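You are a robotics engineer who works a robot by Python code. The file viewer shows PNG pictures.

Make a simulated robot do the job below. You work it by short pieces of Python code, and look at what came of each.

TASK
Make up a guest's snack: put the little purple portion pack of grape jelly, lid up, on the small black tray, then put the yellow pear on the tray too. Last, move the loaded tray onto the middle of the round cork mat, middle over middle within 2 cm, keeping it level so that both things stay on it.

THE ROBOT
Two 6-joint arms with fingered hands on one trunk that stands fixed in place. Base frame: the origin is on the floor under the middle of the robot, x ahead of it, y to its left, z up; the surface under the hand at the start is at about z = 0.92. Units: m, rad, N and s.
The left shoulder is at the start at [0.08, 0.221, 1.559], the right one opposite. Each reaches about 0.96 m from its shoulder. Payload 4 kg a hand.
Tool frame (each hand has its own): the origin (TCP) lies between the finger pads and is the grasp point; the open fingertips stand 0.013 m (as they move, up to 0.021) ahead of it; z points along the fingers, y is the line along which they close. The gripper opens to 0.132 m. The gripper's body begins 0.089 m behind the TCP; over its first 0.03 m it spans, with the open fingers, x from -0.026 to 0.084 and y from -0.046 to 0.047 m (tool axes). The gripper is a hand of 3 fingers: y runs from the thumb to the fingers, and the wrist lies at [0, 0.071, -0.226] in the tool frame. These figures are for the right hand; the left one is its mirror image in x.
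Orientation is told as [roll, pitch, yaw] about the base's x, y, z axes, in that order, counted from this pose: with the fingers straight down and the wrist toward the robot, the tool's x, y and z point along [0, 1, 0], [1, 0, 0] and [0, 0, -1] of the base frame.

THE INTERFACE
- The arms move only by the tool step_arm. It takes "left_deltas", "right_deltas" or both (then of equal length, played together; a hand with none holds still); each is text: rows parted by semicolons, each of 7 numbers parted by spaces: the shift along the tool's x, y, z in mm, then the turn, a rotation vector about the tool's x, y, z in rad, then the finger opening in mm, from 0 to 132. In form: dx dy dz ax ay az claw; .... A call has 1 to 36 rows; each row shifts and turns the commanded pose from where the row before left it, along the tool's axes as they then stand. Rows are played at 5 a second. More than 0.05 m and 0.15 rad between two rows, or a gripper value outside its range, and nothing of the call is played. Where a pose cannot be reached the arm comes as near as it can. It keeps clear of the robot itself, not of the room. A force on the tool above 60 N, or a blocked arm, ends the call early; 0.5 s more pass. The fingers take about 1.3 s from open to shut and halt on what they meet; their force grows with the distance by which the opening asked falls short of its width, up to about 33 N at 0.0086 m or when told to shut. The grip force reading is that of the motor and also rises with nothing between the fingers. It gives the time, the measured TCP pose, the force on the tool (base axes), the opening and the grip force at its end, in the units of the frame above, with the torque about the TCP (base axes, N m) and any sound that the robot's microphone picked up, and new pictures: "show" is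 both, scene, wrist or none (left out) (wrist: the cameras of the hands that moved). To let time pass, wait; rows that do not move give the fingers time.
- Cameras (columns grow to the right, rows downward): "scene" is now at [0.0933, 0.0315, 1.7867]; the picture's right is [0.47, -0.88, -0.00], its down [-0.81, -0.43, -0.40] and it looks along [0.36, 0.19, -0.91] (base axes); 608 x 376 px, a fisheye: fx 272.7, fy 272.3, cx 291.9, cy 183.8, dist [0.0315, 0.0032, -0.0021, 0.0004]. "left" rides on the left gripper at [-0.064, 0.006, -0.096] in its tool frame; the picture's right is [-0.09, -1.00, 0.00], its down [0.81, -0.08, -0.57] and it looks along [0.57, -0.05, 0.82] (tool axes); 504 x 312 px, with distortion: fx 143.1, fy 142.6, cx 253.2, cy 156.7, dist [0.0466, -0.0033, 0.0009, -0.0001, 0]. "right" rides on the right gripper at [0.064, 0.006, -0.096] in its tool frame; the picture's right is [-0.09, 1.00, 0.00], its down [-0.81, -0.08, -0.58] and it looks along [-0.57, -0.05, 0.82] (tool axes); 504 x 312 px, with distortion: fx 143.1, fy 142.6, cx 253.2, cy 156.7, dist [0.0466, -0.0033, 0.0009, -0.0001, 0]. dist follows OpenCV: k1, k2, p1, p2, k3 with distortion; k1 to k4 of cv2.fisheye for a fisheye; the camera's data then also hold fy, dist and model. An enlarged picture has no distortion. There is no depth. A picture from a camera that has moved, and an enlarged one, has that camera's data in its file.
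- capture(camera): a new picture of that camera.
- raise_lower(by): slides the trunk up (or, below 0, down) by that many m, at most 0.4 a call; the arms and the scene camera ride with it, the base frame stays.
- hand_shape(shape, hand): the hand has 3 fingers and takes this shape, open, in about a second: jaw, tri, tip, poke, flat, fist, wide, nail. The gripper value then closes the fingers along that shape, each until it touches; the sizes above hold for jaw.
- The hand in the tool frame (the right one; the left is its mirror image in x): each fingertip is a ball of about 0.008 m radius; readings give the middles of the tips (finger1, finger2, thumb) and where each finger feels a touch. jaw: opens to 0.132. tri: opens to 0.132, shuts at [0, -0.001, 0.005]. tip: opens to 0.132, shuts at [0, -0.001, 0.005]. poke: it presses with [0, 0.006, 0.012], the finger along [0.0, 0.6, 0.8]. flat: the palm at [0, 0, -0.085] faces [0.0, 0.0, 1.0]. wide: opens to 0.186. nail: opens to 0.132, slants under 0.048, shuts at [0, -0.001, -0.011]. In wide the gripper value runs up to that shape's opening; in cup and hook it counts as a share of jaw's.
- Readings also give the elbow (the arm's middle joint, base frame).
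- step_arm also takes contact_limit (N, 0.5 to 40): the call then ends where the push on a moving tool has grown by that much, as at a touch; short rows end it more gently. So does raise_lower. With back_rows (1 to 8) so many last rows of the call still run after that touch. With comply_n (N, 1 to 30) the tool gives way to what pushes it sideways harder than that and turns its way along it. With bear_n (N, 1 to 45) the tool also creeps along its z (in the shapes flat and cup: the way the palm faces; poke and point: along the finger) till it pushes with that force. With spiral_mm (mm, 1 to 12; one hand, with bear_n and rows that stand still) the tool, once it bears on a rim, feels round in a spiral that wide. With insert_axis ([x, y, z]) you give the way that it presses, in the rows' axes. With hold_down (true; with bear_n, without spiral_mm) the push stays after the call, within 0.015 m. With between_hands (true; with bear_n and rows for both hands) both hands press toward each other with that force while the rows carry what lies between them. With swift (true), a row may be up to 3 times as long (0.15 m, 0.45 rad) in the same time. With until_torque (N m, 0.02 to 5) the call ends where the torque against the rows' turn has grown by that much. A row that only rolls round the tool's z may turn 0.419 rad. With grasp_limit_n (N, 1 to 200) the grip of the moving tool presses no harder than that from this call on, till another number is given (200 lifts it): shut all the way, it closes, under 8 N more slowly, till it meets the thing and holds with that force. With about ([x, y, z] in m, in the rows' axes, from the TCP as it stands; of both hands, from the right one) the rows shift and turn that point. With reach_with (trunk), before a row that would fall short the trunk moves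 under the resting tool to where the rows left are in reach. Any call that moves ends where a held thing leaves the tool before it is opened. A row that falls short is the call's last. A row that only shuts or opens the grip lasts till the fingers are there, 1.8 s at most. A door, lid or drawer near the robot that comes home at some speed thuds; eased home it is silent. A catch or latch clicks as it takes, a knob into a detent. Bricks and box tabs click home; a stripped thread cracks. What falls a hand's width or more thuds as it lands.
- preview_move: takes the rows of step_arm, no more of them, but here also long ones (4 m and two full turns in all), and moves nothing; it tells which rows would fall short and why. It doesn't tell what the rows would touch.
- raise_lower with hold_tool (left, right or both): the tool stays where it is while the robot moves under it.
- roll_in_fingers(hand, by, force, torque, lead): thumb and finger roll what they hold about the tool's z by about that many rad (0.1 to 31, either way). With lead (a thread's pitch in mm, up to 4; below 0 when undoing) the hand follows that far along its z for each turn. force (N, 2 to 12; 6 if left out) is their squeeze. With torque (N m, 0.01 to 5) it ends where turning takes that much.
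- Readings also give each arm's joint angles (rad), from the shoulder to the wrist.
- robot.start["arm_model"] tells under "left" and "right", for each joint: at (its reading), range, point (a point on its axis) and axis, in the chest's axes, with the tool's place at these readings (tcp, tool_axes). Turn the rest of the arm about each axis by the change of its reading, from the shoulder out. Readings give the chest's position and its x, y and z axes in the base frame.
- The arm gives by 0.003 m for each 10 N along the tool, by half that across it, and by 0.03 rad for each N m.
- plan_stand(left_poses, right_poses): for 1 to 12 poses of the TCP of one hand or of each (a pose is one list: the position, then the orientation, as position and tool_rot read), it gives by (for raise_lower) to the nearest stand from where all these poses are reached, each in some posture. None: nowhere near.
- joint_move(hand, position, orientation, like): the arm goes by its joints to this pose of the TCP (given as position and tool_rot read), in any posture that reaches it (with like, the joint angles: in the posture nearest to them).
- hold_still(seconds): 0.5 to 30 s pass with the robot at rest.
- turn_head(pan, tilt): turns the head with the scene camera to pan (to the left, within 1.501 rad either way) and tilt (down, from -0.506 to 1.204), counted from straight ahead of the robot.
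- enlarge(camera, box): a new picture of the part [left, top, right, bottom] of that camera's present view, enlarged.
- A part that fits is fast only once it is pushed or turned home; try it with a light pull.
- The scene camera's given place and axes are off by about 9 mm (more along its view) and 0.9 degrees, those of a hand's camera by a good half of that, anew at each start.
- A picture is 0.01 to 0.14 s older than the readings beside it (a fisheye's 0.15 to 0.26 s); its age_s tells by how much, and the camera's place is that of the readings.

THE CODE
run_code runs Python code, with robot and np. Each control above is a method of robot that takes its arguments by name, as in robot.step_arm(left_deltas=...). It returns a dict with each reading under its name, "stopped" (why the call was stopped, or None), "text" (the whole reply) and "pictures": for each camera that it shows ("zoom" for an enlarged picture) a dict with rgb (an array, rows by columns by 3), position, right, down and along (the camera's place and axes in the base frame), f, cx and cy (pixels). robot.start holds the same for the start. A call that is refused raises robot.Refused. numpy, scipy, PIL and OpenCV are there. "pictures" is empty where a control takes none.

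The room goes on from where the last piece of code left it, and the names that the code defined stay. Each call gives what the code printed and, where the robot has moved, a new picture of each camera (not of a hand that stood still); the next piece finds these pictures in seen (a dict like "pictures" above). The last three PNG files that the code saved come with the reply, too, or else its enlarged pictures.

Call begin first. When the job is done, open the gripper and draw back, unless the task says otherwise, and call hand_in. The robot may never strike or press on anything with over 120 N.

Request:
begin()

```text
The code runs in /workdir/runs/start0.
time: 0.0
left_position: [0.5693, 0.3993, 0.9431]
left_tool_rot: [0.002, 0.001, 0.001]
left_ft_force: [-0.3, -0.1, 0.0]
left_ft_torque: [0.01, 0.02, 0.0]
left_grip_width: 0.132
left_gripper_force: 0.1
left_shape: jaw
left_fingertips: [[-0.0119, 0.0735, 0.0048], [0.012, 0.0744, 0.0053], [-0.0001, -0.0745, 0.0039]]
left_joint angles: [0.311, 0.656, 0.0, 0.684, -0.216, -2.004, -0.333]
left_elbow: [0.3302, 0.3009, 1.2814]
right_position: [0.601, -0.2197, 0.9427]
right_tool_rot: [0.0, 0.002, 0.0]
right_ft_force: [0.3, -0.7, -0.2]
right_ft_torque: [-0.01, -0.01, -0.01]
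right_grip_width: 0.1317
right_gripper_force: 0.1
right_shape: jaw
right_fingertips: [[0.0119, 0.0734, 0.0048], [-0.0113, 0.0746, 0.0055], [0.0001, -0.0752, 0.0039]]
right_joint angles: [0.0, 0.679, 0.0, 0.648, 0.0, -2.021, 0.0]
right_elbow: [0.3434, -0.2233, 1.2882]
trunk travel left (down, up): [-0.811, 0.029]
chest position: [0.0056, 0.0005, 1.5581]
chest axes: [[1.0, 0.0, -0.0035], [0.0, 1.0, -0.0005], [0.0035, 0.0005, 1.0]]
head pan, tilt: [0.492, 1.152]
at 0 s; pictures: scene, right, left
```

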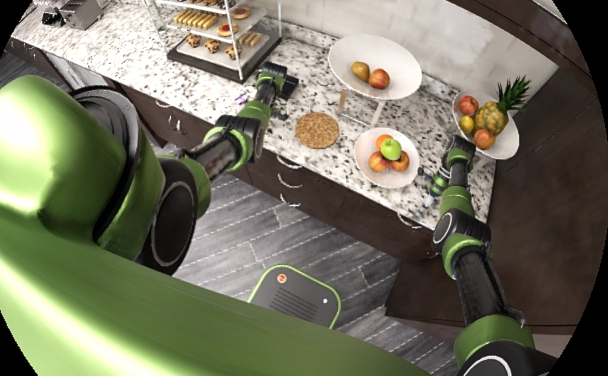

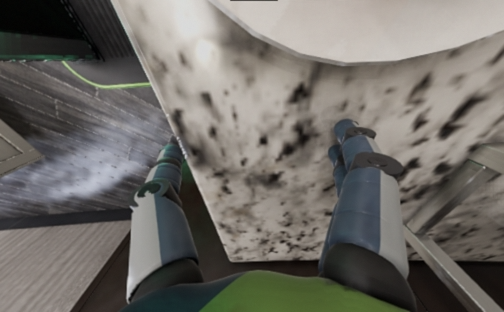

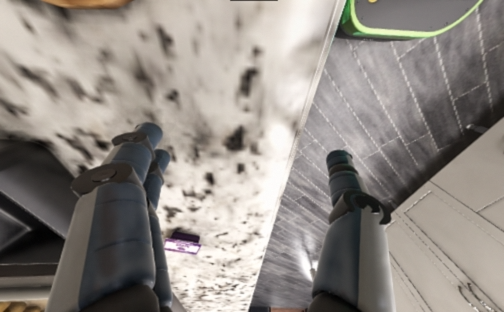

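```python
print(robot.start.keys())
print(robot.start['arm_model'])
from PIL import Image
import cv2
def save(p,name,s=1):
    im=Image.fromarray(np.asarray(p['rgb']).astype(np.uint8))
    if s!=1: im=im.resize((int(im.width*s),int(im.height*s)),Image.LANCZOS)
    im.save(name)
z=robot.enlarge(camera='scene',box=[210,40,350,160]); print(z['text']); save(z['pictures']['zoom'],'a.png')
print({k:v for k,v in z['pictures']['zoom'].items() if k!='rgb'})
z=robot.enlarge(camera='scene',box=[310,20,540,200]); save(z['pictures']['zoom'],'b.png')
z=robot.enlarge(camera='left',box=[0,120,250,312]); save(z['pictures']['zoom'],'c.png')
print({k:v for k,v in robot.start['pictures']['scene'].items() if k!='rgb'})
```

```text
dict_keys(['stopped', 'text', 'time', 'left_position', 'left_tool_rot', 'left_ft_force', 'left_ft_torque', 'left_grip_width', 'left_gripper_force', 'left_shape', 'left_fingertips', 'left_joint angles', 'left_elbow', 'right_position', 'right_tool_rot', 'right_ft_force', 'right_ft_torque', 'right_grip_width', 'right_gripper_force', 'right_shape', 'right_fingertips', 'right_joint angles', 'right_elbow', 'trunk travel left (down, up)', 'chest position', 'chest axes', 'head pan, tilt', 'pictures', 'arm_model'])
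{'left': {'at': [0.30997, 0.65677, 0.0, 0.68399, -0.21712, -2.00346, -0.33318], 'range': [[-1.8675, 1.8675], [-1.15192, 2.16421], [0.0, 0.0], [0.03491, 2.56563], [-2.86234, 2.86234], [-2.00713, 2.00713], [-3.00197, 3.00197]], 'point': [[0.0742, 0.22, 0.1041], [0.0746, 0.22, 0.0005], [0.1403, 0.241, -0.0883], [0.3222, 0.2992, -0.2724], [0.4156, 0.3291, -0.334], [0.6314, 0.3982, -0.3862], [0.5868, 0.3982, -0.4401]], 'axis': [[-0.0035, -0.0005, 1.0], [0.3051, -0.9523, 0.0006], [0.0, 0.0, 0.0], [0.3051, -0.9523, 0.0006], [-0.928, -0.2971, 0.2247], [0.2519, -0.9449, -0.2093], [0.6383, -0.0004, 0.7698]], 'slides': [False, False, False, False, False, False, False], 'tcp': [0.562, 0.3983, -0.6123], 'tool_axes': [[-0.0002, 1.0, 0.0006], [1.0, 0.0002, 0.0058], [0.0058, 0.0006, -1.0]]}, 'right': {'at': [0.0, 0.67806, 0.0, 0.64699, 0.0, -2.02092, 0.0], 'range': [[-1.8675, 1.8675], [-1.15192, 2.16421], [0.0, 0.0], [0.03491, 2.56563], [-2.86234, 2.86234], [-2.00713, 2.00713], [-3.00197, 3.00197]], 'point': [[0.0742, -0.2217, 0.1039], [0.0746, -0.2216, 0.0003], [0.1454, -0.2216, -0.0871], [0.3403, -0.2215, -0.267], [0.4374, -0.2215, -0.3301], [0.6632, -0.2215, -0.3859], [0.6185, -0.2214, -0.4398]], 'axis': [[0.0035, 0.0005, -1.0], [-0.0001, -1.0, -0.0005], [0.0, 0.0, 0.0], [-0.0001, -1.0, -0.0005], [0.9708, 0.0, -0.2399], [-0.0001, -1.0, -0.0004], [-0.6384, 0.0004, -0.7697]], 'slides': [False, False, False, False, False, False, False], 'tcp': [0.5938, -0.2214, -0.6119], 'tool_axes': [[0.0001, 1.0, 0.0004], [1.0, -0.0001, 0.0057], [0.0057, 0.0004, -1.0]]}}
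3.88 times; it has an f, cx and cy of its own
{'position': array([0.0933, 0.0315, 1.7867]), 'right': array([ 0.4727, -0.8812, -0.0012]), 'down': array([-0.8061, -0.4319, -0.4045]), 'along': array([ 0.3559,  0.1922, -0.9146]), 'f': 1057.2, 'cx': 357.9, 'cy': 664.7, 'age_s': 0.216}
{'position': array([0.0933, 0.0315, 1.7867]), 'right': array([ 0.4727, -0.8812, -0.0012]), 'down': array([-0.8061, -0.4319, -0.4045]), 'along': array([ 0.3559,  0.1922, -0.9146]), 'f': 272.7, 'cx': 291.9, 'cy': 183.8, 'fy': 272.3, 'dist': array([ 0.0315,  0.0032, -0.0021,  0.0004]), 'model': 'fisheye', 'age_s': 0.216}
at 0 s; pictures: a.png, b.png, c.png
```

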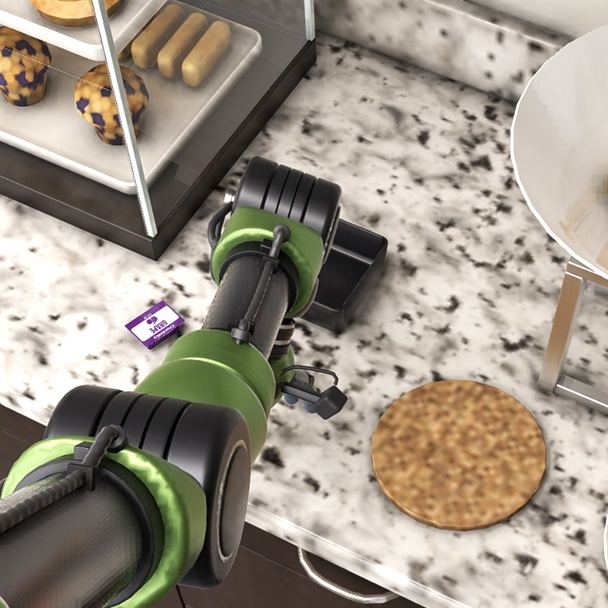

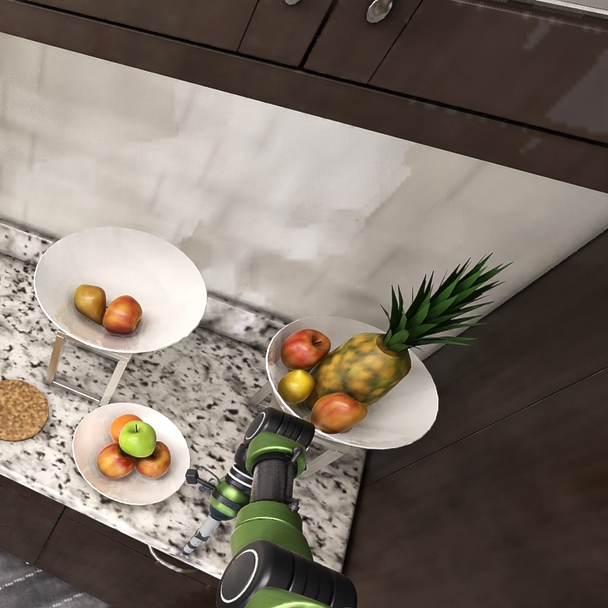

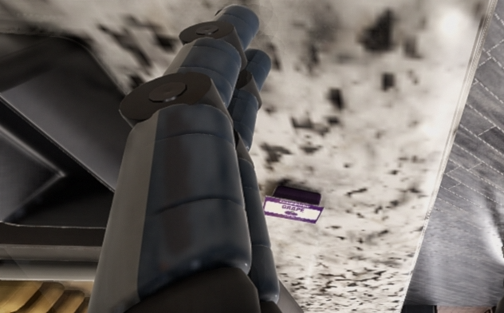

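```python
z=robot.enlarge(camera='scene',box=[325,30,425,130]); save(z['pictures']['zoom'],'a.png'); zb=z['pictures']['zoom']
z=robot.enlarge(camera='scene',box=[440,70,540,170]); save(z['pictures']['zoom'],'b.png')
z=robot.enlarge(camera='scene',box=[0,0,300,200]); save(z['pictures']['zoom'],'c.png')
print({k:v for k,v in zb.items() if k!='rgb'})
```

```text
{'position': array([0.0933, 0.0315, 1.7867]), 'right': array([ 0.4727, -0.8812, -0.0012]), 'down': array([-0.8061, -0.4319, -0.4045]), 'along': array([ 0.3559,  0.1922, -0.9146]), 'f': 1263.7, 'cx': -146.4, 'cy': 861.4, 'age_s': 0.216}
at 0 s; pictures: a.png, b.png, c.png
```

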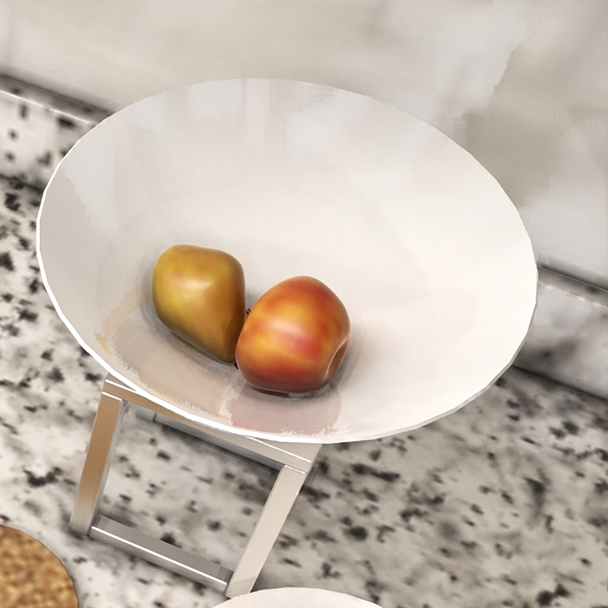

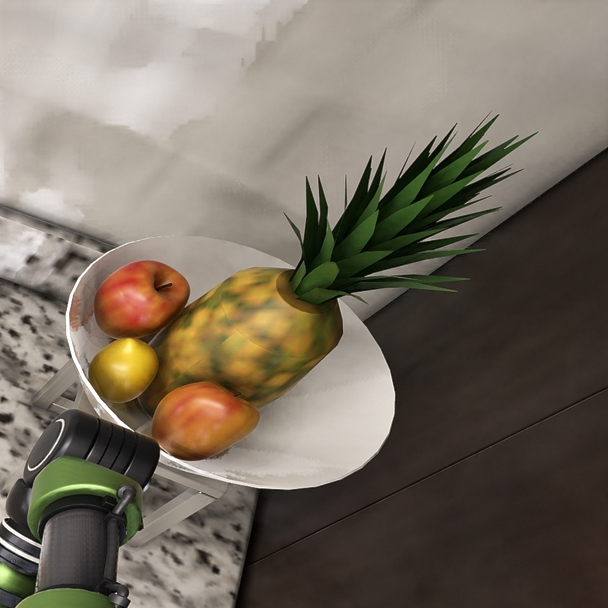

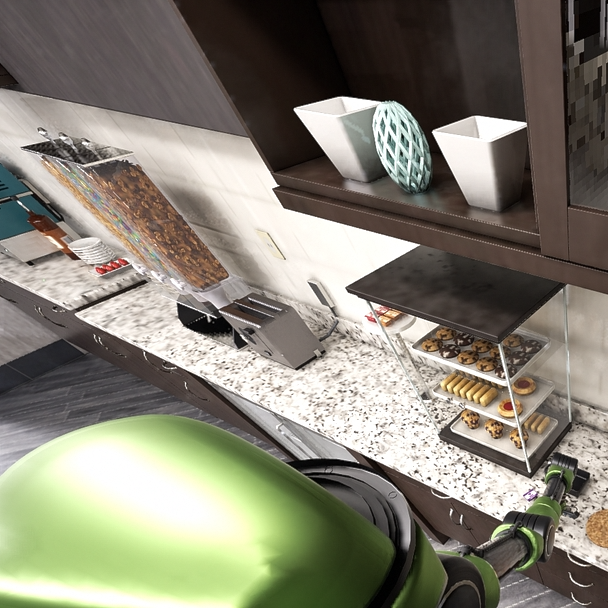

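```python
from scipy.spatial.transform import Rotation as Rot
R0=np.array([[0,1,0],[1,0,0],[0,0,-1.]]).T
def rpy2R(r): return Rot.from_euler('xyz',r).as_matrix()@R0
def R2rpy(R): return Rot.from_matrix(R@R0.T).as_euler('xyz')
def ray(p,u,v):
    fx=p['f']; fy=p.get('fy',fx)
    K=np.array([[fx,0,p['cx']],[0,fy,p['cy']],[0,0,1.]])
    pt=np.array([[[u,v]]],float)
    if p.get('dist') is not None:
        if p.get('model')=='fisheye': x,y=cv2.fisheye.undistortPoints(pt,K,np.array(p['dist'],float))[0,0]
        else: x,y=cv2.undistortPointsIter(pt,K,np.array(p['dist'],float),None,None,(3,100,1e-9))[0,0]
    else: x,y=(u-p['cx'])/fx,(v-p['cy'])/fy
    d=x*np.array(p['right'])+y*np.array(p['down'])+np.array(p['along'])
    return np.array(p['position']),d/np.linalg.norm(d)
def onz(p,u,v,z):
    o,d=ray(p,u,v); return o+d*(z-o[2])/d[2]
def proj(p,X):
    X=np.atleast_2d(X)-np.array(p['position'])
    C=np.stack([X@p['right'],X@p['down'],X@p['along']],1)
    fx=p['f']; fy=p.get('fy',fx)
    K=np.array([[fx,0,p['cx']],[0,fy,p['cy']],[0,0,1.]])
    if p.get('dist') is not None:
        if p.get('model')=='fisheye': return cv2.fisheye.projectPoints(C[None],np.zeros(3),np.zeros(3),K,np.array(p['dist'],float))[0][0]
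        return cv2.projectPoints(C,np.zeros(3),np.zeros(3),K,np.array(p['dist'],float))[0][:,0]
    return np.stack([C[:,0]/C[:,2]*fx+p['cx'],C[:,1]/C[:,2]*fy+p['cy']],1)
def tri(*rays):
    A=np.zeros((3,3));b=np.zeros(3)
    for o,d in rays:
        M=np.eye(3)-np.outer(d,d);A+=M;b+=M@o
    X=np.linalg.solve(A,b)
    return X,[np.linalg.norm((np.eye(3)-np.outer(d,d))@(X-o)) for o,d in rays]
np.set_printoptions(precision=4,suppress=True)
za=robot.enlarge(camera='scene',box=[210,40,350,160])['pictures']['zoom']
for n,(u,v,zz) in dict(jelly=(155,323,0.935),mat=(459,453,0.925),matL=(372,450,.925),matR=(547,455,.925),trayc=(387,240,0.95),trayc2=(342,308,.95),case=(157,262,.92),case2=(316,62,.92),edge=(250,510,.92),edge2=(440,605,.92),leg=(548,390,.92)).items(): print(n,onz(za,u,v,zz))
for n,(u,v) in dict(leg1=(78,535),leg2=(238,597)).items(): print(n,onz(zb,u,v,.92))
for zz in [1.05,1.1,1.15]: print(zz,onz(zb,110,385,zz),onz(zb,305,465,zz),onz(zb,198,295,zz))
print(robot.start['pictures']['left'].keys())
```

```text
jelly [0.6647 0.5759 0.935 ]
mat [0.6747 0.2324 0.925 ]
matL [0.6377 0.3091 0.925 ]
matR [0.7132 0.1557 0.925 ]
trayc [0.8639 0.4113 0.95  ]
trayc2 [0.7608 0.4091 0.95  ]
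case [0.7466 0.629  0.92  ]
case2 [1.1029 0.6313 0.92  ]
edge [0.5246 0.3814 0.92  ]
edge2 [0.5191 0.1755 0.92  ]
leg [0.7894 0.1877 0.92  ]
leg1 [0.7864 0.189  0.92  ]
leg2 [0.7909 0.0467 0.92  ]
1.05 [0.8236 0.2018 1.05  ] [0.8202 0.0436 1.05  ] [0.9429 0.1777 1.05  ]
1.1 [0.774  0.1902 1.1   ] [0.7708 0.0427 1.1   ] [0.8852 0.1678 1.1   ]
1.15 [0.7244 0.1787 1.15  ] [0.7215 0.0419 1.15  ] [0.8275 0.1579 1.15  ]
dict_keys(['position', 'right', 'down', 'along', 'f', 'cx', 'cy', 'fy', 'dist', 'model', 'age_s', 'rgb'])
at 0 s; pictures: 008_zoom.png
```

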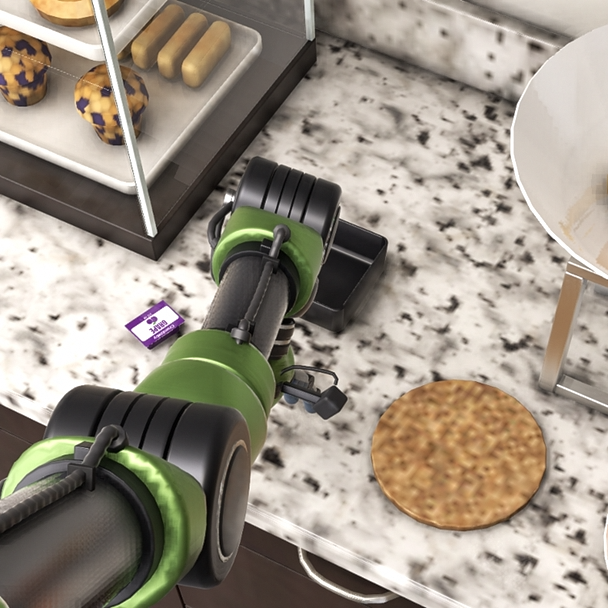

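```python
S=dict(robot.start)
GR={'left':132,'right':132}
def upd(r):
    for k,v in r.items():
        if k not in('pictures',): S[k]=v
    return r
def pose(h): return np.array(S[h+'_position'],float),rpy2R(S[h+'_tool_rot'])
def mkrows(p0,Ra,p1,Rb,g0,g1,step=0.025,astep=0.09,n=None):
    rv=Rot.from_matrix(Ra.T@Rb).as_rotvec()
    if n is None: n=max(1,int(np.ceil(max(np.linalg.norm(p1-p0)/step,np.linalg.norm(rv)/astep))))
    rows=[];R=Ra
    for i in range(n):
        d=R.T@(p1-p0)/n*1000
        rows.append(list(d)+list(rv/n)+[g0+(g1-g0)*(i+1)/n])
        R=R@Rot.from_rotvec(rv/n).as_matrix()
    return rows
def fmt(rows): return '; '.join(' '.join('%.4f'%x for x in r) for r in rows)
def stat(h):
    print(h,'p',S[h+'_position'],'rot',S[h+'_tool_rot'],'F',S[h+'_ft_force'],'T',S[h+'_ft_torque'],'w',S[h+'_grip_width'],'gf',S[h+'_gripper_force'],'q',S[h+'_joint angles'],'stop',S['stopped'])
def torot(h,rot):
    if rot is None: return pose(h)[1]
    rot=np.asarray(rot,float)
    return rot if rot.shape==(3,3) else rpy2R(rot)
def go(h,p=None,rot=None,g=None,step=0.025,astep=0.09,prev=False,hold=0,v=False,**kw):
    p0,Ra=pose(h)
    p=p0 if p is None else np.array(p,float)
    Rb=torot(h,rot)
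    g=GR[h] if g is None else g
    rows=mkrows(p0,Ra,p,Rb,g,g,step,astep)+[[0]*6+[g]]*hold
    if prev:
        r=robot.preview_move(**{h+'_deltas':fmt(rows[:36])});print(r['text']);return r
    GR[h]=g
    for i in range(0,len(rows),36):
        r=upd(robot.step_arm(**{h+'_deltas':fmt(rows[i:i+36])},**kw))
        if v or r['stopped']: print(r['text'])
        if r['stopped']: break
    stat(h)
    return r
AM=robot.start['arm_model']
def fk(h,q,cp=None):
    m=AM[h]; cp=np.array(S['chest position']) if cp is None else cp; CA=np.array(S['chest axes']).T
    R=np.eye(3);t=np.zeros(3);pts=[]
    for i in range(7):
        a=np.array(m['axis'][i]);p=np.array(m['point'][i])
        pts.append(R@p+t)
        if np.linalg.norm(a)<.5: continue
        Ri=Rot.from_rotvec(a/np.linalg.norm(a)*(q[i]-m['at'][i])).as_matrix()
        t=R@(p-Ri@p)+t;R=R@Ri
    tcp=R@np.array(m['tcp'])+t
    T=R@np.array(m['tool_axes']).T
    return CA@tcp+cp,CA@T,np.array([CA@p+cp for p in pts])
from scipy.optimize import least_squares
def ik(h,p,R,q0=None,cp=None):
    idx=[0,1,3,4,5,6];rg=np.array(AM[h]['range'])[idx]
    q0=np.array(S[h+'_joint angles'] if q0 is None else q0,float)
    def f(x):
        q=np.zeros(7);q[idx]=x
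        a,b,_=fk(h,q,cp)
        return np.r_[a-p,0.3*Rot.from_matrix(b.T@R).as_rotvec()]
    s=least_squares(f,np.clip(q0[idx],rg[:,0]+1e-3,rg[:,1]-1e-3),bounds=(rg[:,0],rg[:,1]))
    q=np.zeros(7);q[idx]=s.x
    return q,np.linalg.norm(s.fun)
print(fk('left',S['left_joint angles']))
for p,r in [([.57,.40,1.05],[0,0,0]),([.57,.40,1.08],[0,-.3,0]),([.6,.50,1.08],[0,-.3,0]),([.665,.576,.93],[0,0,0]),([.81,.47,.95],[0,0,0]),([.81,.47,.95],[0,-.3,0]),([.88,.165,1.1],[0,-.5,0]),([.88,.165,1.1],[0,-.8,0]),([.675,.23,.95],[0,0,0])]:
    q,e=ik('left',np.array(p),rpy2R(r));print(p,r,q,round(e,4),rpy2R(r)[:,2])
go('left',[.57,.40,1.08],[0,-.3,0],prev=True)
```

```text
(array([0.5648, 0.3986, 0.9433]), array([[-0.0017,  1.    ,  0.0014],
       [ 1.    ,  0.0017, -0.0012],
       [-0.0012,  0.0014, -1.    ]]), array([[0.0802, 0.2206, 1.6618],
       [0.0802, 0.2205, 1.5582],
       [0.1455, 0.2415, 1.4691],
       [0.3266, 0.2998, 1.2842],
       [0.4197, 0.3297, 1.2222],
       [0.6352, 0.399 , 1.169 ],
       [0.5903, 0.3988, 1.1153]]))
[0.57, 0.4, 1.05] [0, 0, 0] [ 0.3094  1.1104  0.      0.0349 -0.207  -1.9199 -0.3024] 0.0514 [ 0.  0. -1.]
[0.57, 0.4, 1.08] [0, -0.3, 0] [ 0.366   0.3636  0.      1.4386 -0.1559 -2.0071 -0.4416] 0.0753 [ 0.2955  0.     -0.9553]
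[0.6, 0.5, 1.08] [0, -0.3, 0] [ 0.4995  0.666   0.      1.0334 -0.2081 -2.0071 -0.5756] 0.0346 [ 0.2955  0.     -0.9553]
[0.665, 0.576, 0.93] [0, 0, 0] [ 0.4999  0.9569  0.      0.2115 -0.314  -1.5978 -0.4356] 0.1015 [ 0.  0. -1.]
[0.81, 0.47, 0.95] [0, 0, 0] [ 0.3045  1.0176  0.      0.2115 -0.1959 -1.5913 -0.2688] 0.1607 [ 0.  0. -1.]
[0.81, 0.47, 0.95] [0, -0.3, 0] [ 0.329   0.9916  0.      0.2114 -0.1278 -1.3852 -0.2816] 0.1132 [ 0.2955  0.     -0.9553]
[0.88, 0.165, 1.1] [0, -0.5, 0] [-0.0733  1.1629  0.      0.2114  0.0147 -1.4697  0.0686] 0.0564 [ 0.4794  0.     -0.8776]
[0.88, 0.165, 1.1] [0, -0.8, 0] [-0.0804  1.1176  0.      0.2115 -0.0083 -1.2106  0.0819] 0.0111 [ 0.7174  0.     -0.6967]
[0.675, 0.23, 0.95] [0, 0, 0] [ 0.0142  0.9424  0.      0.2115 -0.0095 -1.7772 -0.0133] 0.0372 [ 0.  0. -1.]
left hand would fall short: row 1, 2, 3, 4, 5, 6 (row 1: joint 5 at its end (1 is at the shoulder); short by 0.02 m and 0.035 rad; no clear posture reaches the last pose from here; it does with the tool turned by [0.349, -0.367, 0.105] rad about the base axes; with reach_with the robot looks for a place from which the rows are in reach)
left fingertips at the last pose, as now bent (base frame): [[0.64, 0.387, 1.097], [0.64, 0.411, 1.097], [0.497, 0.399, 1.054]]
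at 0 s; pictures: scene
```

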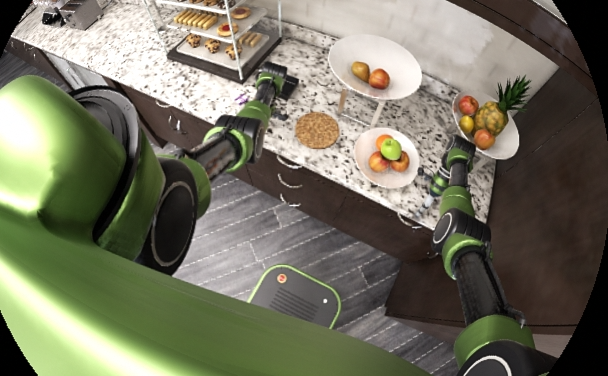

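```python
s0=robot.start['pictures']['scene']
r=upd(robot.turn_head(pan=0.3,tilt=0.6)); s1=r['pictures']['scene']; print(r['text'])
print({k:v for k,v in s1.items() if k!='rgb'})
save(s1,'a.png',2)
```

```text
time: 1.4
left_position: [0.5691, 0.399, 0.9433]
left_tool_rot: [0.001, 0.001, 0.001]
left_ft_force: [0.0, -0.4, 0.4]
left_ft_torque: [0.02, 0.03, 0.01]
left_grip_width: 0.132
left_gripper_force: 0.0
left_shape: jaw
left_fingertips: [[-0.0119, 0.0735, 0.0048], [0.012, 0.0744, 0.0053], [-0.0001, -0.0745, 0.0039]]
left_joint angles: [0.309, 0.656, 0.0, 0.684, -0.216, -2.005, -0.333]
left_elbow: [0.3302, 0.3009, 1.2814]
right_position: [0.6011, -0.2202, 0.9425]
right_tool_rot: [-0.001, 0.002, 0.0]
right_ft_force: [0.2, -0.1, 0.1]
right_ft_torque: [0.03, 0.03, -0.02]
right_grip_width: 0.1317
right_gripper_force: 0.1
right_shape: jaw
right_fingertips: [[0.0119, 0.0734, 0.0048], [-0.0113, 0.0746, 0.0055], [0.0001, -0.0752, 0.0039]]
right_joint angles: [0.0, 0.681, 0.0, 0.641, -0.002, -2.019, 0.0]
right_elbow: [0.3467, -0.2207, 1.291]
trunk travel left (down, up): [-0.811, 0.029]
chest position: [0.0056, 0.0005, 1.5581]
chest axes: [[1.0, 0.0, -0.0035], [0.0, 1.0, -0.0005], [0.0035, 0.0005, 1.0]]
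head pan, tilt: [0.3, 0.6]
{'position': array([0.1309, 0.0302, 1.8328]), 'right': array([ 0.2955, -0.9553, -0.0005]), 'down': array([-0.5422, -0.1673, -0.8234]), 'along': array([ 0.7866,  0.2436, -0.5674]), 'f': 272.7, 'cx': 291.9, 'cy': 183.8, 'fy': 272.3, 'dist': array([ 0.0315,  0.0032, -0.0021,  0.0004]), 'model': 'fisheye', 'age_s': 0.213}
at 1 s; pictures: scene, a.png
```

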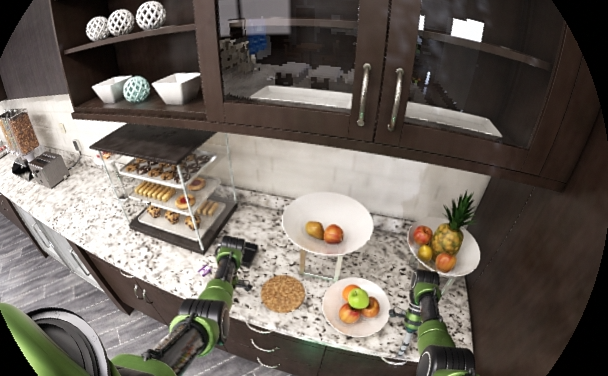

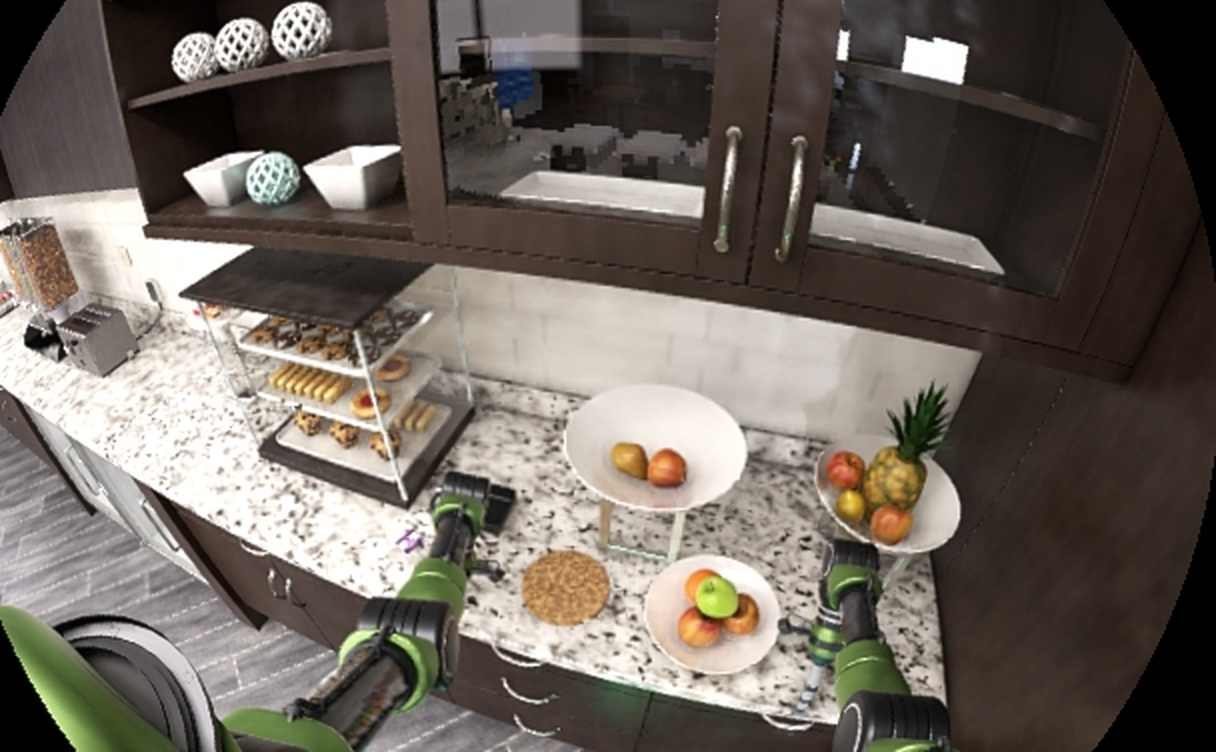

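```python
def onplane(p,u,v,ax,val):
    o,d=ray(p,u,v); return o+d*(val-o[ax])/d[ax]
print('counter right',onz(s1,945/2,720/2,.92),onz(s1,935/2,560/2,.92))
print('back',onz(s1,500/2,408/2,.92),onz(s1,780/2,460/2,.92))
for yy in (-.35,-.38,-.41): print('cab',onplane(s1,1125/2,380/2,1,yy),onplane(s1,982/2,350/2,1,yy))
print('case top',onplane(s1,360/2,328/2,0,.75),onplane(s1,360/2,328/2,1,.63))
for zz in (1.40,1.45,1.5): print(onz(s1,650/2,288/2,zz),onz(s1,300/2,250/2,zz))
def ikall(h,p,R,dz=0,n=12,seed=0):
    cp=np.array([0.0056,0.0005,1.5581+dz]); rs=np.random.RandomState(seed); rg=np.array(AM[h]['range']);out=[]
    for i in range(n):
        q0=rs.uniform(rg[:,0],rg[:,1]); q0[0]=0;q0[1]=.5;q0[3]=.8
        q,e=ik(h,np.array(p),R,q0,cp)
        if e<2e-3 and not any(np.abs(q-o).max()<.05 for o in out): out.append(q)
    return out
for nm,p in [('jelly',[.665,.576,.93]),('tray',[.81,.47,.95]),('mat',[.675,.23,.95])]:
  for yaw in [0,np.pi/2,-np.pi/2,2.4,-2.4,np.pi]:
    for dz in [-.15,-.3]:
        print(nm,round(yaw,2),dz,[list(np.round(q,2)) for q in ikall('left',p,rpy2R([0,0,yaw]),dz,6)])
```

```text
counter right [ 0.5358 -0.5112  0.92  ] [ 0.9126 -0.5325  0.92  ]
back [1.1471 0.5805 0.92  ] [ 1.1552 -0.1579  0.92  ]
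cab [ 0.5307 -0.35    1.6334] [ 0.8238 -0.35    1.4843]
cab [ 0.5622 -0.38    1.6177] [ 0.8785 -0.38    1.4568]
cab [ 0.5937 -0.41    1.6019] [ 0.9332 -0.41    1.4293]
case top [0.75   0.6228 1.3872] [0.7575 0.63   1.3818]
[1.0076 0.1769 1.4   ] [1.003  1.0052 1.4   ]
[0.9063 0.1599 1.45  ] [0.9022 0.8926 1.45  ]
[0.805 0.143 1.5  ] [0.8015 0.7799 1.5   ]
jelly 0 -0.15 []
jelly 0 -0.3 []
jelly 1.57 -0.15 []
jelly 1.57 -0.3 []
jelly -1.57 -0.15 [[np.float64(0.45), np.float64(0.86), np.float64(0.0), np.float64(0.72), np.float64(2.5), np.float64(1.29), np.float64(1.21)], [np.float64(0.45), np.float64(0.86), np.float64(0.0), np.float64(0.72), np.float64(-0.65), np.float64(-1.29), np.float64(-1.93)]]
jelly -1.57 -0.3 [[np.float64(0.45), np.float64(0.91), np.float64(0.0), np.float64(1.05), np.float64(2.52), np.float64(1.61), np.float64(0.98)], [np.float64(0.45), np.float64(0.91), np.float64(0.0), np.float64(1.05), np.float64(-0.62), np.float64(-1.61), np.float64(-2.16)]]
jelly 2.4 -0.15 [[np.float64(0.65), np.float64(0.98), np.float64(0.0), np.float64(0.48), np.float64(-2.44), np.float64(1.37), np.float64(-1.5)], [np.float64(0.65), np.float64(0.98), np.float64(0.0), np.float64(0.49), np.float64(0.7), np.float64(-1.37), np.float64(1.64)]]
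jelly 2.4 -0.3 [[np.float64(0.65), np.float64(0.98), np.float64(0.0), np.float64(0.92), np.float64(-2.45), np.float64(1.71), np.float64(-1.22)], [np.float64(0.65), np.float64(0.98), np.float64(0.0), np.float64(0.92), np.float64(0.69), np.float64(-1.71), np.float64(1.92)]]
jelly -2.4 -0.15 [[np.float64(0.52), np.float64(0.7), np.float64(0.0), np.float64(1.01), np.float64(-0.16), np.float64(-1.03), np.float64(-2.89)]]
jelly -2.4 -0.3 [[np.float64(0.52), np.float64(0.8), np.float64(0.0), np.float64(1.26), np.float64(-0.14), np.float64(-1.38), np.float64(-2.95)]]
jelly 3.14 -0.15 [[np.float64(0.6), np.float64(0.74), np.float64(0.0), np.float64(0.94), np.float64(-2.72), np.float64(1.11), np.float64(-0.68)], [np.float64(0.6), np.float64(0.74), np.float64(0.0), np.float64(0.94), np.float64(0.42), np.float64(-1.11), np.float64(2.46)]]
jelly 3.14 -0.3 [[np.float64(0.6), np.float64(0.83), np.float64(0.0), np.float64(1.21), np.float64(-2.76), np.float64(1.45), np.float64(-0.54)], [np.float64(0.6), np.float64(0.83), np.float64(0.0), np.float64(1.21), np.float64(0.38), np.float64(-1.45), np.float64(2.61)]]
tray 0 -0.15 []
tray 0 -0.3 []
tray 1.57 -0.15 []
tray 1.57 -0.3 []
tray -1.57 -0.15 []
tray -1.57 -0.3 []
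tray 2.4 -0.15 []
tray 2.4 -0.3 []
tray -2.4 -0.15 []
tray -2.4 -0.3 [[np.float64(0.29), np.float64(1.2), np.float64(0.0), np.float64(0.53), np.float64(2.82), np.float64(1.11), np.float64(0.5)], [np.float64(0.29), np.float64(1.2), np.float64(0.0), np.float64(0.53), np.float64(-0.32), np.float64(-1.11), np.float64(-2.64)]]
tray 3.14 -0.15 []
tray 3.14 -0.3 [[np.float64(0.36), np.float64(1.18), np.float64(0.0), np.float64(0.57), np.float64(0.26), np.float64(-1.1), np.float64(2.74)]]
mat 0 -0.15 []
mat 0 -0.3 []
mat 1.57 -0.15 [[np.float64(0.13), np.float64(0.66), np.float64(0.0), np.float64(1.15), np.float64(-2.42), np.float64(1.83), np.float64(-1.52)], [np.float64(0.13), np.float64(0.66), np.float64(0.0), np.float64(1.15), np.float64(0.72), np.float64(-1.83), np.float64(1.62)]]
mat 1.57 -0.3 []
mat -1.57 -0.15 [[np.float64(-0.1), np.float64(0.65), np.float64(0.0), np.float64(1.16), np.float64(-0.72), np.float64(-1.82), np.float64(-1.65)], [np.float64(-0.1), np.float64(0.65), np.float64(0.0), np.float64(1.16), np.float64(2.42), np.float64(1.82), np.float64(1.49)]]
mat -1.57 -0.3 []
mat 2.4 -0.15 [[np.float64(0.11), np.float64(0.49), np.float64(0.0), np.float64(1.42), np.float64(-2.63), np.float64(1.43), np.float64(-0.79)], [np.float64(0.11), np.float64(0.49), np.float64(0.0), np.float64(1.42), np.float64(0.51), np.float64(-1.43), np.float64(2.35)]]
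mat 2.4 -0.3 [[np.float64(0.11), np.float64(0.66), np.float64(0.0), np.float64(1.61), np.float64(-2.63), np.float64(1.74), np.float64(-0.62)], [np.float64(0.11), np.float64(0.66), np.float64(0.0), np.float64(1.61), np.float64(0.51), np.float64(-1.74), np.float64(2.52)]]
mat -2.4 -0.15 [[np.float64(-0.07), np.float64(0.49), np.float64(0.0), np.float64(1.43), np.float64(-0.49), np.float64(-1.42), np.float64(-2.38)], [np.float64(-0.07), np.float64(0.49), np.float64(0.0), np.float64(1.43), np.float64(2.65), np.float64(1.42), np.float64(0.76)]]
mat -2.4 -0.3 [[np.float64(-0.07), np.float64(0.65), np.float64(0.0), np.float64(1.62), np.float64(-0.49), np.float64(-1.73), np.float64(-2.55)], [np.float64(-0.07), np.float64(0.65), np.float64(0.0), np.float64(1.62), np.float64(2.65), np.float64(1.73), np.float64(0.6)]]
mat 3.14 -0.15 []
mat 3.14 -0.3 []
at 1 s; pictures: none, as the robot has not moved
```

```python
def keypts(h,p,R):
    sx=1 if h=='right' else -1
    L=np.array([[.012,.075,.013],[-.012,.075,.013],[0,-.076,.013],[0,.084,-.04],[0,-.084,-.04],[sx*.084,0,-.09],[0,0.071,-.226]])
    return p+L@R.T
def jpath(h,qs,n=6):
    q=np.array(S[h+'_joint angles'],float);out=[]
    for q1 in qs:
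        q1=np.array(q1,float)
        for t in np.linspace(0,1,n+1)[1:]: out.append(q+(q1-q)*t)
        q=q1
    return out
def showpath(h,qs,n=5,dz=0):
    for q in jpath(h,qs,n):
        p,R,pts=fk(h,q,np.array(S['chest position'])+[0,0,dz]);k=keypts(h,p,R)
        print(np.round(q,2),'tcp',p,'rpy',np.round(R2rpy(R),2),'minz %.3f maxx %.3f'%(k[:,2].min(),k[:,0].max()),'elb',np.round(pts[3],2),'wr',np.round(pts[5],2))
showpath('right',[[0,.5,0,1.05,0,-1.98,0],[0,-.3,0,2.1,0,-1.9,0]])
print()
showpath('left',[[0.31,.5,0,1.1,-.216,-1.95,-.333],[0.35,0.1,0,1.75,-.3,-1.7,-.4]])
```

```text
[ 0.    0.64  0.    0.72 -0.   -2.01  0.  ] tcp [ 0.6049 -0.2216  0.946 ] rpy [-0.   -0.05  0.  ] minz 0.929 maxx 0.687 elb [ 0.34 -0.22  1.28] wr [ 0.66 -0.22  1.18]
[ 0.    0.61  0.    0.8  -0.   -2.    0.  ] tcp [ 0.6115 -0.2215  0.9492] rpy [-0.   -0.11  0.  ] minz 0.928 maxx 0.691 elb [ 0.33 -0.22  1.27] wr [ 0.66 -0.22  1.18]
[ 0.    0.57  0.    0.89 -0.   -2.    0.  ] tcp [ 0.6173 -0.2214  0.9536] rpy [-0.   -0.16  0.  ] minz 0.929 maxx 0.694 elb [ 0.32 -0.22  1.26] wr [ 0.65 -0.22  1.19]
[ 0.    0.54  0.    0.97 -0.   -1.99  0.  ] tcp [ 0.6221 -0.2213  0.9592] rpy [-0.   -0.21  0.  ] minz 0.930 maxx 0.698 elb [ 0.3  -0.22  1.26] wr [ 0.64 -0.22  1.19]
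[ 0.    0.5   0.    1.05  0.   -1.98  0.  ] tcp [ 0.626  -0.2212  0.966 ] rpy [-0.   -0.27 -0.  ] minz 0.933 maxx 0.702 elb [ 0.29 -0.22  1.25] wr [ 0.63 -0.22  1.2 ]
[ 0.    0.34  0.    1.26  0.   -1.96  0.  ] tcp [ 0.5912 -0.2212  0.9531] rpy [-0.   -0.33 -0.  ] minz 0.916 maxx 0.666 elb [ 0.24 -0.22  1.22] wr [ 0.58 -0.22  1.19]
[ 0.    0.18  0.    1.47  0.   -1.95  0.  ] tcp [ 0.5514 -0.2212  0.95  ] rpy [-0.  -0.4 -0. ] minz 0.908 maxx 0.625 elb [ 0.18 -0.22  1.2 ] wr [ 0.53 -0.22  1.19]
[ 0.    0.02  0.    1.68  0.   -1.93  0.  ] tcp [ 0.5079 -0.2212  0.9572] rpy [-0.   -0.47 -0.  ] minz 0.911 maxx 0.581 elb [ 0.13 -0.22  1.18] wr [ 0.47 -0.22  1.19]
[ 0.   -0.14  0.    1.89  0.   -1.92  0.  ] tcp [ 0.4623 -0.2212  0.975 ] rpy [-0.   -0.53 -0.  ] minz 0.925 maxx 0.533 elb [ 0.07 -0.22  1.18] wr [ 0.41 -0.22  1.21]
[ 0.  -0.3  0.   2.1  0.  -1.9  0. ] tcp [ 0.4159 -0.2212  1.0033] rpy [-0.  -0.6 -0. ] minz 0.950 maxx 0.485 elb [ 0.01 -0.22  1.19] wr [ 0.35 -0.22  1.23]

[ 0.31  0.62  0.    0.77 -0.22 -1.99 -0.33] tcp [0.5756 0.4011 0.9486] rpy [ 0.02 -0.06 -0.  ] minz 0.931 maxx 0.657 elb [0.32 0.3  1.28] wr [0.63 0.4  1.18]
[ 0.31  0.59  0.    0.85 -0.22 -1.98 -0.33] tcp [0.5853 0.4043 0.9553] rpy [ 0.04 -0.12 -0.01] minz 0.933 maxx 0.664 elb [0.31 0.29 1.27] wr [0.63 0.4  1.19]
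[ 0.31  0.56  0.    0.93 -0.22 -1.97 -0.33] tcp [0.5941 0.4073 0.9635] rpy [ 0.06 -0.18 -0.01] minz 0.937 maxx 0.670 elb [0.3  0.29 1.26] wr [0.62 0.39 1.2 ]
[ 0.31  0.53  0.    1.02 -0.22 -1.96 -0.33] tcp [0.6019 0.4099 0.973 ] rpy [ 0.08 -0.24 -0.02] minz 0.942 maxx 0.678 elb [0.29 0.29 1.25] wr [0.62 0.39 1.21]
[ 0.31  0.5   0.    1.1  -0.22 -1.95 -0.33] tcp [0.6087 0.4122 0.9839] rpy [ 0.1  -0.3  -0.03] minz 0.949 maxx 0.684 elb [0.28 0.29 1.25] wr [0.61 0.39 1.22]
[ 0.32  0.42  0.    1.23 -0.23 -1.9  -0.35] tcp [0.6049 0.4186 0.987 ] rpy [ 0.15 -0.38 -0.06] minz 0.947 maxx 0.679 elb [0.26 0.28 1.23] wr [0.58 0.39 1.22]
[ 0.33  0.34  0.    1.36 -0.25 -1.85 -0.36] tcp [0.5987 0.424  0.9945] rpy [ 0.2  -0.47 -0.09] minz 0.949 maxx 0.671 elb [0.23 0.27 1.22] wr [0.56 0.38 1.22]
[ 0.33  0.26  0.    1.49 -0.27 -1.8  -0.37] tcp [0.5903 0.4283 1.0063] rpy [ 0.27 -0.54 -0.14] minz 0.956 maxx 0.661 elb [0.21 0.26 1.21] wr [0.53 0.38 1.23]
[ 0.34  0.18  0.    1.62 -0.28 -1.75 -0.39] tcp [0.5795 0.4316 1.0225] rpy [ 0.34 -0.62 -0.2 ] minz 0.969 maxx 0.647 elb [0.18 0.26 1.2 ] wr [0.5  0.37 1.24]
[ 0.35  0.1   0.    1.75 -0.3  -1.7  -0.4 ] tcp [0.5664 0.4336 1.0429] rpy [ 0.43 -0.69 -0.26] minz 0.986 maxx 0.631 elb [0.15 0.25 1.19] wr [0.47 0.36 1.25]
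at 1 s; pictures: none, as the robot has not moved
```

```python
def jrows(h,qs,step=0.025,astep=0.09,g=None):
    g=GR[h] if g is None else g
    q=np.array(S[h+'_joint angles'],float);rows=[]
    for q1 in qs:
        q1=np.array(q1,float)
        P=[fk(h,q+(q1-q)*t)[:2] for t in np.linspace(0,1,21)]
        L=max(np.linalg.norm(P[i+1][0]-P[i][0]) for i in range(20))*20
        A=max(Rot.from_matrix(P[i][1].T@P[i+1][1]).magnitude() for i in range(20))*20
        n=int(np.ceil(max(L/step,A/astep,1)))
        P=[fk(h,q+(q1-q)*t)[:2] for t in np.linspace(0,1,n+1)]
        for i in range(n):
            a=Rot.from_matrix(P[i][1]).as_matrix();b=Rot.from_matrix(P[i+1][1]).as_matrix()
            rows.append(list(a.T@(P[i+1][0]-P[i][0])*1000)+list(Rot.from_matrix(a.T@b).as_rotvec())+[g])
        q=q1
    return rows
def play(h,rows,prev=False,**kw):
    if prev:
        print(len(rows),robot.preview_move(**{h+'_deltas':fmt(rows[:36])})['text']);return
    for i in range(0,len(rows),36):
        r=upd(robot.step_arm(**{h+'_deltas':fmt(rows[i:i+36])},**kw))
        if r['stopped']: print(r['text']);break
    GR[h]=rows[-1][6]
    stat(h);print('chest',S['chest position']);return r
QR=[[0,.5,0,1.03,0,-1.99,0],[0,.25,0,1.55,0,-1.97,0],[0,-.1,0,2.2,0,-1.9,0],[0,-.25,0,2.45,0,-1.6,0]]
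showpath('right',QR,3)
play('right',jrows('right',QR),prev=True)
```

```text
[ 0.    0.62  0.    0.77 -0.   -2.01  0.  ] tcp [ 0.6065 -0.2215  0.9463] rpy [-0.   -0.08  0.  ] minz 0.927 maxx 0.687 elb [ 0.33 -0.22  1.28] wr [ 0.66 -0.22  1.18]
[ 0.    0.56  0.    0.9  -0.   -2.    0.  ] tcp [ 0.6133 -0.2214  0.9515] rpy [-0.   -0.16  0.  ] minz 0.927 maxx 0.690 elb [ 0.31 -0.22  1.26] wr [ 0.65 -0.22  1.19]
[ 0.    0.5   0.    1.03  0.   -1.99  0.  ] tcp [ 0.6179 -0.2212  0.9596] rpy [-0.   -0.24 -0.  ] minz 0.929 maxx 0.694 elb [ 0.29 -0.22  1.25] wr [ 0.63 -0.22  1.2 ]
[ 0.    0.42  0.    1.2   0.   -1.98  0.  ] tcp [ 0.6175 -0.2212  0.9733] rpy [-0.   -0.33 -0.  ] minz 0.936 maxx 0.693 elb [ 0.27 -0.22  1.23] wr [ 0.61 -0.22  1.21]
[ 0.    0.33  0.    1.38  0.   -1.98  0.  ] tcp [ 0.6128 -0.2212  0.9917] rpy [-0.   -0.43 -0.  ] minz 0.948 maxx 0.686 elb [ 0.24 -0.22  1.22] wr [ 0.58 -0.22  1.23]
[ 0.    0.25  0.    1.55  0.   -1.97  0.  ] tcp [ 0.604  -0.2212  1.0146] rpy [-0.   -0.53 -0.  ] minz 0.965 maxx 0.675 elb [ 0.21 -0.22  1.2 ] wr [ 0.55 -0.22  1.25]
[ 0.    0.13  0.    1.77  0.   -1.95  0.  ] tcp [ 0.5841 -0.2212  1.044 ] rpy [-0.   -0.65 -0.  ] minz 0.988 maxx 0.652 elb [ 0.17 -0.22  1.19] wr [ 0.5  -0.22  1.27]
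[ 0.    0.02  0.    1.98  0.   -1.92  0.  ] tcp [ 0.5585 -0.2212  1.0811] rpy [-0.   -0.77 -0.  ] minz 1.019 maxx 0.621 elb [ 0.12 -0.22  1.18] wr [ 0.45 -0.22  1.29]
[ 0.  -0.1  0.   2.2  0.  -1.9  0. ] tcp [ 0.5273 -0.2212  1.1254] rpy [-0.  -0.9 -0. ] minz 1.058 maxx 0.584 elb [ 0.08 -0.22  1.18] wr [ 0.39 -0.22  1.32]
[ 0.   -0.15  0.    2.28  0.   -1.8   0.  ] tcp [ 0.5285 -0.2212  1.1556] rpy [-0.   -1.03 -0.  ] minz 1.084 maxx 0.578 elb [ 0.06 -0.22  1.18] wr [ 0.37 -0.22  1.33]
[ 0.   -0.2   0.    2.37  0.   -1.7   0.  ] tcp [ 0.5266 -0.2212  1.1897] rpy [-0.   -1.16 -0.  ] minz 1.115 maxx 0.568 elb [ 0.04 -0.22  1.18] wr [ 0.35 -0.22  1.34]
[ 0.   -0.25  0.    2.45  0.   -1.6   0.  ] tcp [ 0.5213 -0.2212  1.2273] rpy [-0.  -1.3  0. ] minz 1.151 maxx 0.554 elb [ 0.02 -0.22  1.19] wr [ 0.32 -0.22  1.36]
19 every row is in reach
right fingertips at the last pose, as now bent (base frame): [[0.547, -0.209, 1.297], [0.547, -0.233, 1.297], [0.506, -0.221, 1.154]]
at 1 s; pictures: scene
```

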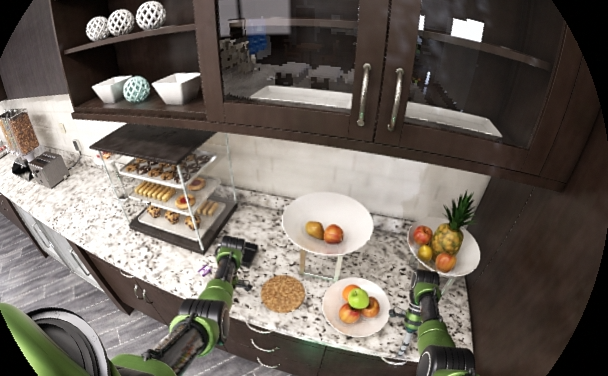

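```python
r=upd(robot.raise_lower(by=0.025)); stat('right'); stat('left')
QR=[[0,.5,0,1.03,0,-1.99,0],[0,.25,0,1.55,0,-1.97,0],[0,-.1,0,2.2,0,-1.9,0],[0,-.25,0,2.42,0,-1.5,0],[0,-.25,0,2.45,0,-0.8,0]]
play('right',jrows('right',QR))
QL=[[0.31,.5,0,1.1,-.216,-1.95,-.333],[0.35,0.2,0,1.7,-.25,-1.85,-.4],[0.5,0.05,0,2.0,-.3,-1.75,-.5]]
showpath('left',QL,3)
```

```text
right p [0.6006, -0.2202, 0.9677] rot [-0.001, 0.002, 0.0] F [-0.1, 0.7, 0.4] T [-0.02, -0.05, -0.04] w 0.1317 gf 0.0 q [0.0, 0.679, 0.0, 0.646, 0.0, -2.023, 0.002] stop None
left p [0.5677, 0.3996, 0.9672] rot [0.001, 0.001, 0.001] F [0.0, 0.2, -0.2] T [0.0, 0.01, -0.01] w 0.132 gf 0.0 q [0.311, 0.654, 0.0, 0.693, -0.218, -2.011, -0.335] stop None
right p [0.5555, -0.2194, 1.4309] rot [-3.139, -1.046, 3.14] F [0.3, -0.8, 0.4] T [0.0, 0.0, 0.03] w 0.1317 gf 0.1 q [0.0, -0.253, 0.0, 2.454, -0.002, -0.801, 0.0] stop None
chest [0.0034, 0.0014, 1.5823]
[ 0.31  0.61  0.    0.82 -0.22 -1.99 -0.33] tcp [0.5813 0.4044 0.9782] rpy [ 0.03 -0.1  -0.01] minz 0.958 maxx 0.661 elb [0.31 0.3  1.3 ] wr [0.63 0.4  1.21]
[ 0.31  0.55  0.    0.96 -0.22 -1.97 -0.33] tcp [0.5957 0.4092 0.9916] rpy [ 0.06 -0.2  -0.01] minz 0.964 maxx 0.672 elb [0.3  0.29 1.28] wr [0.62 0.39 1.23]
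[ 0.31  0.5   0.    1.1  -0.22 -1.95 -0.33] tcp [0.6072 0.4131 1.0088] rpy [ 0.1  -0.3  -0.03] minz 0.974 maxx 0.683 elb [0.28 0.29 1.27] wr [0.61 0.39 1.24]
[ 0.32  0.4   0.    1.3  -0.23 -1.92 -0.36] tcp [0.6039 0.4207 1.0263] rpy [ 0.15 -0.42 -0.06] minz 0.984 maxx 0.678 elb [0.25 0.28 1.25] wr [0.58 0.39 1.26]
[ 0.34  0.3   0.    1.5  -0.24 -1.88 -0.38] tcp [0.5949 0.4262 1.0509] rpy [ 0.22 -0.53 -0.1 ] minz 1.002 maxx 0.666 elb [0.22 0.27 1.24] wr [0.54 0.38 1.28]
[ 0.35  0.2   0.    1.7  -0.25 -1.85 -0.4 ] tcp [0.5802 0.4294 1.0824] rpy [ 0.3  -0.64 -0.16] minz 1.027 maxx 0.648 elb [0.18 0.26 1.22] wr [0.5  0.37 1.3 ]
[ 0.4   0.15  0.    1.8  -0.27 -1.82 -0.43] tcp [0.5634 0.4528 1.1021] rpy [ 0.37 -0.69 -0.19] minz 1.044 maxx 0.629 elb [0.16 0.26 1.22] wr [0.47 0.39 1.31]
[ 0.45  0.1   0.    1.9  -0.28 -1.78 -0.47] tcp [0.5439 0.4743 1.1237] rpy [ 0.46 -0.73 -0.23] minz 1.064 maxx 0.608 elb [0.15 0.25 1.21] wr [0.44 0.4  1.32]
[ 0.5   0.05  0.    2.   -0.3  -1.75 -0.5 ] tcp [0.5219 0.4934 1.147 ] rpy [ 0.55 -0.77 -0.28] minz 1.086 maxx 0.584 elb [0.13 0.25 1.21] wr [0.41 0.4  1.33]
at 9 s; pictures: scene, right, left
```

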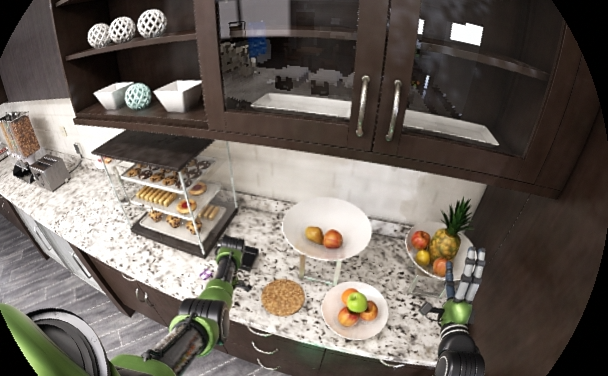

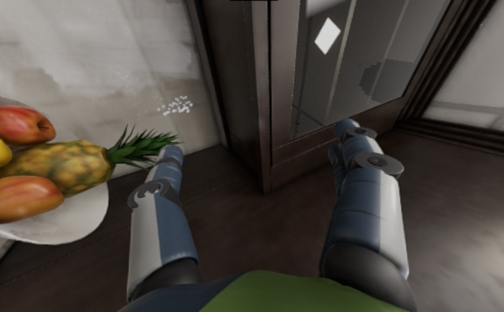

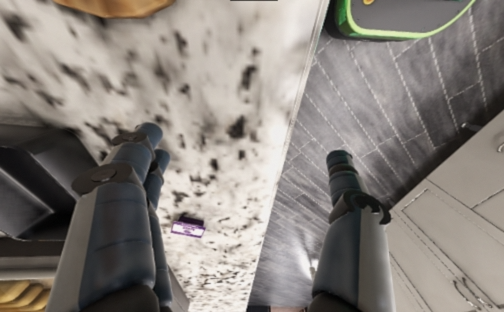

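```python
rcam0=seen['right']; sc1=seen['scene']; lcam0=seen['left']
QL=[[0.31,.5,0,1.1,-.216,-1.95,-.333],[0.35,0.2,0,1.7,-.25,-1.85,-.4],[0.5,0.05,0,2.0,-.3,-1.75,-.5],[0.95,-.15,0,2.35,-.3,-1.2,-.8]]
showpath('left',QL[-1:],1)
play('left',jrows('left',QL))
r=upd(robot.turn_head(pan=0.45,tilt=0.85)); s2=r['pictures']['scene']
uv=proj(s2,[.75,.42,.92])[0];print(uv)
z2=robot.enlarge(camera='scene',box=[int(uv[0]-65),int(uv[1]-60),int(uv[0]+65),int(uv[1]+70)])['pictures']['zoom'];save(z2,'a.png',1.6)
```

```text
[ 0.95 -0.15  0.    2.35 -0.3  -1.2  -0.8 ] tcp [0.3792 0.6269 1.3032] rpy [ 1.41 -0.69 -0.8 ] minz 1.251 maxx 0.434 elb [0.07 0.21 1.21] wr [0.24 0.45 1.38]
left p [0.3833, 0.6282, 1.3044] rot [1.408, -0.686, -0.801] F [-0.1, -0.1, 0.6] T [-0.02, -0.02, 0.0] w 0.132 gf 0.0 q [0.946, -0.143, 0.0, 2.349, -0.305, -1.203, -0.799] stop None
chest [0.0012, 0.0013, 1.5822]
[276.5755 194.054 ]
at 16 s; pictures: scene, left, a.png
```

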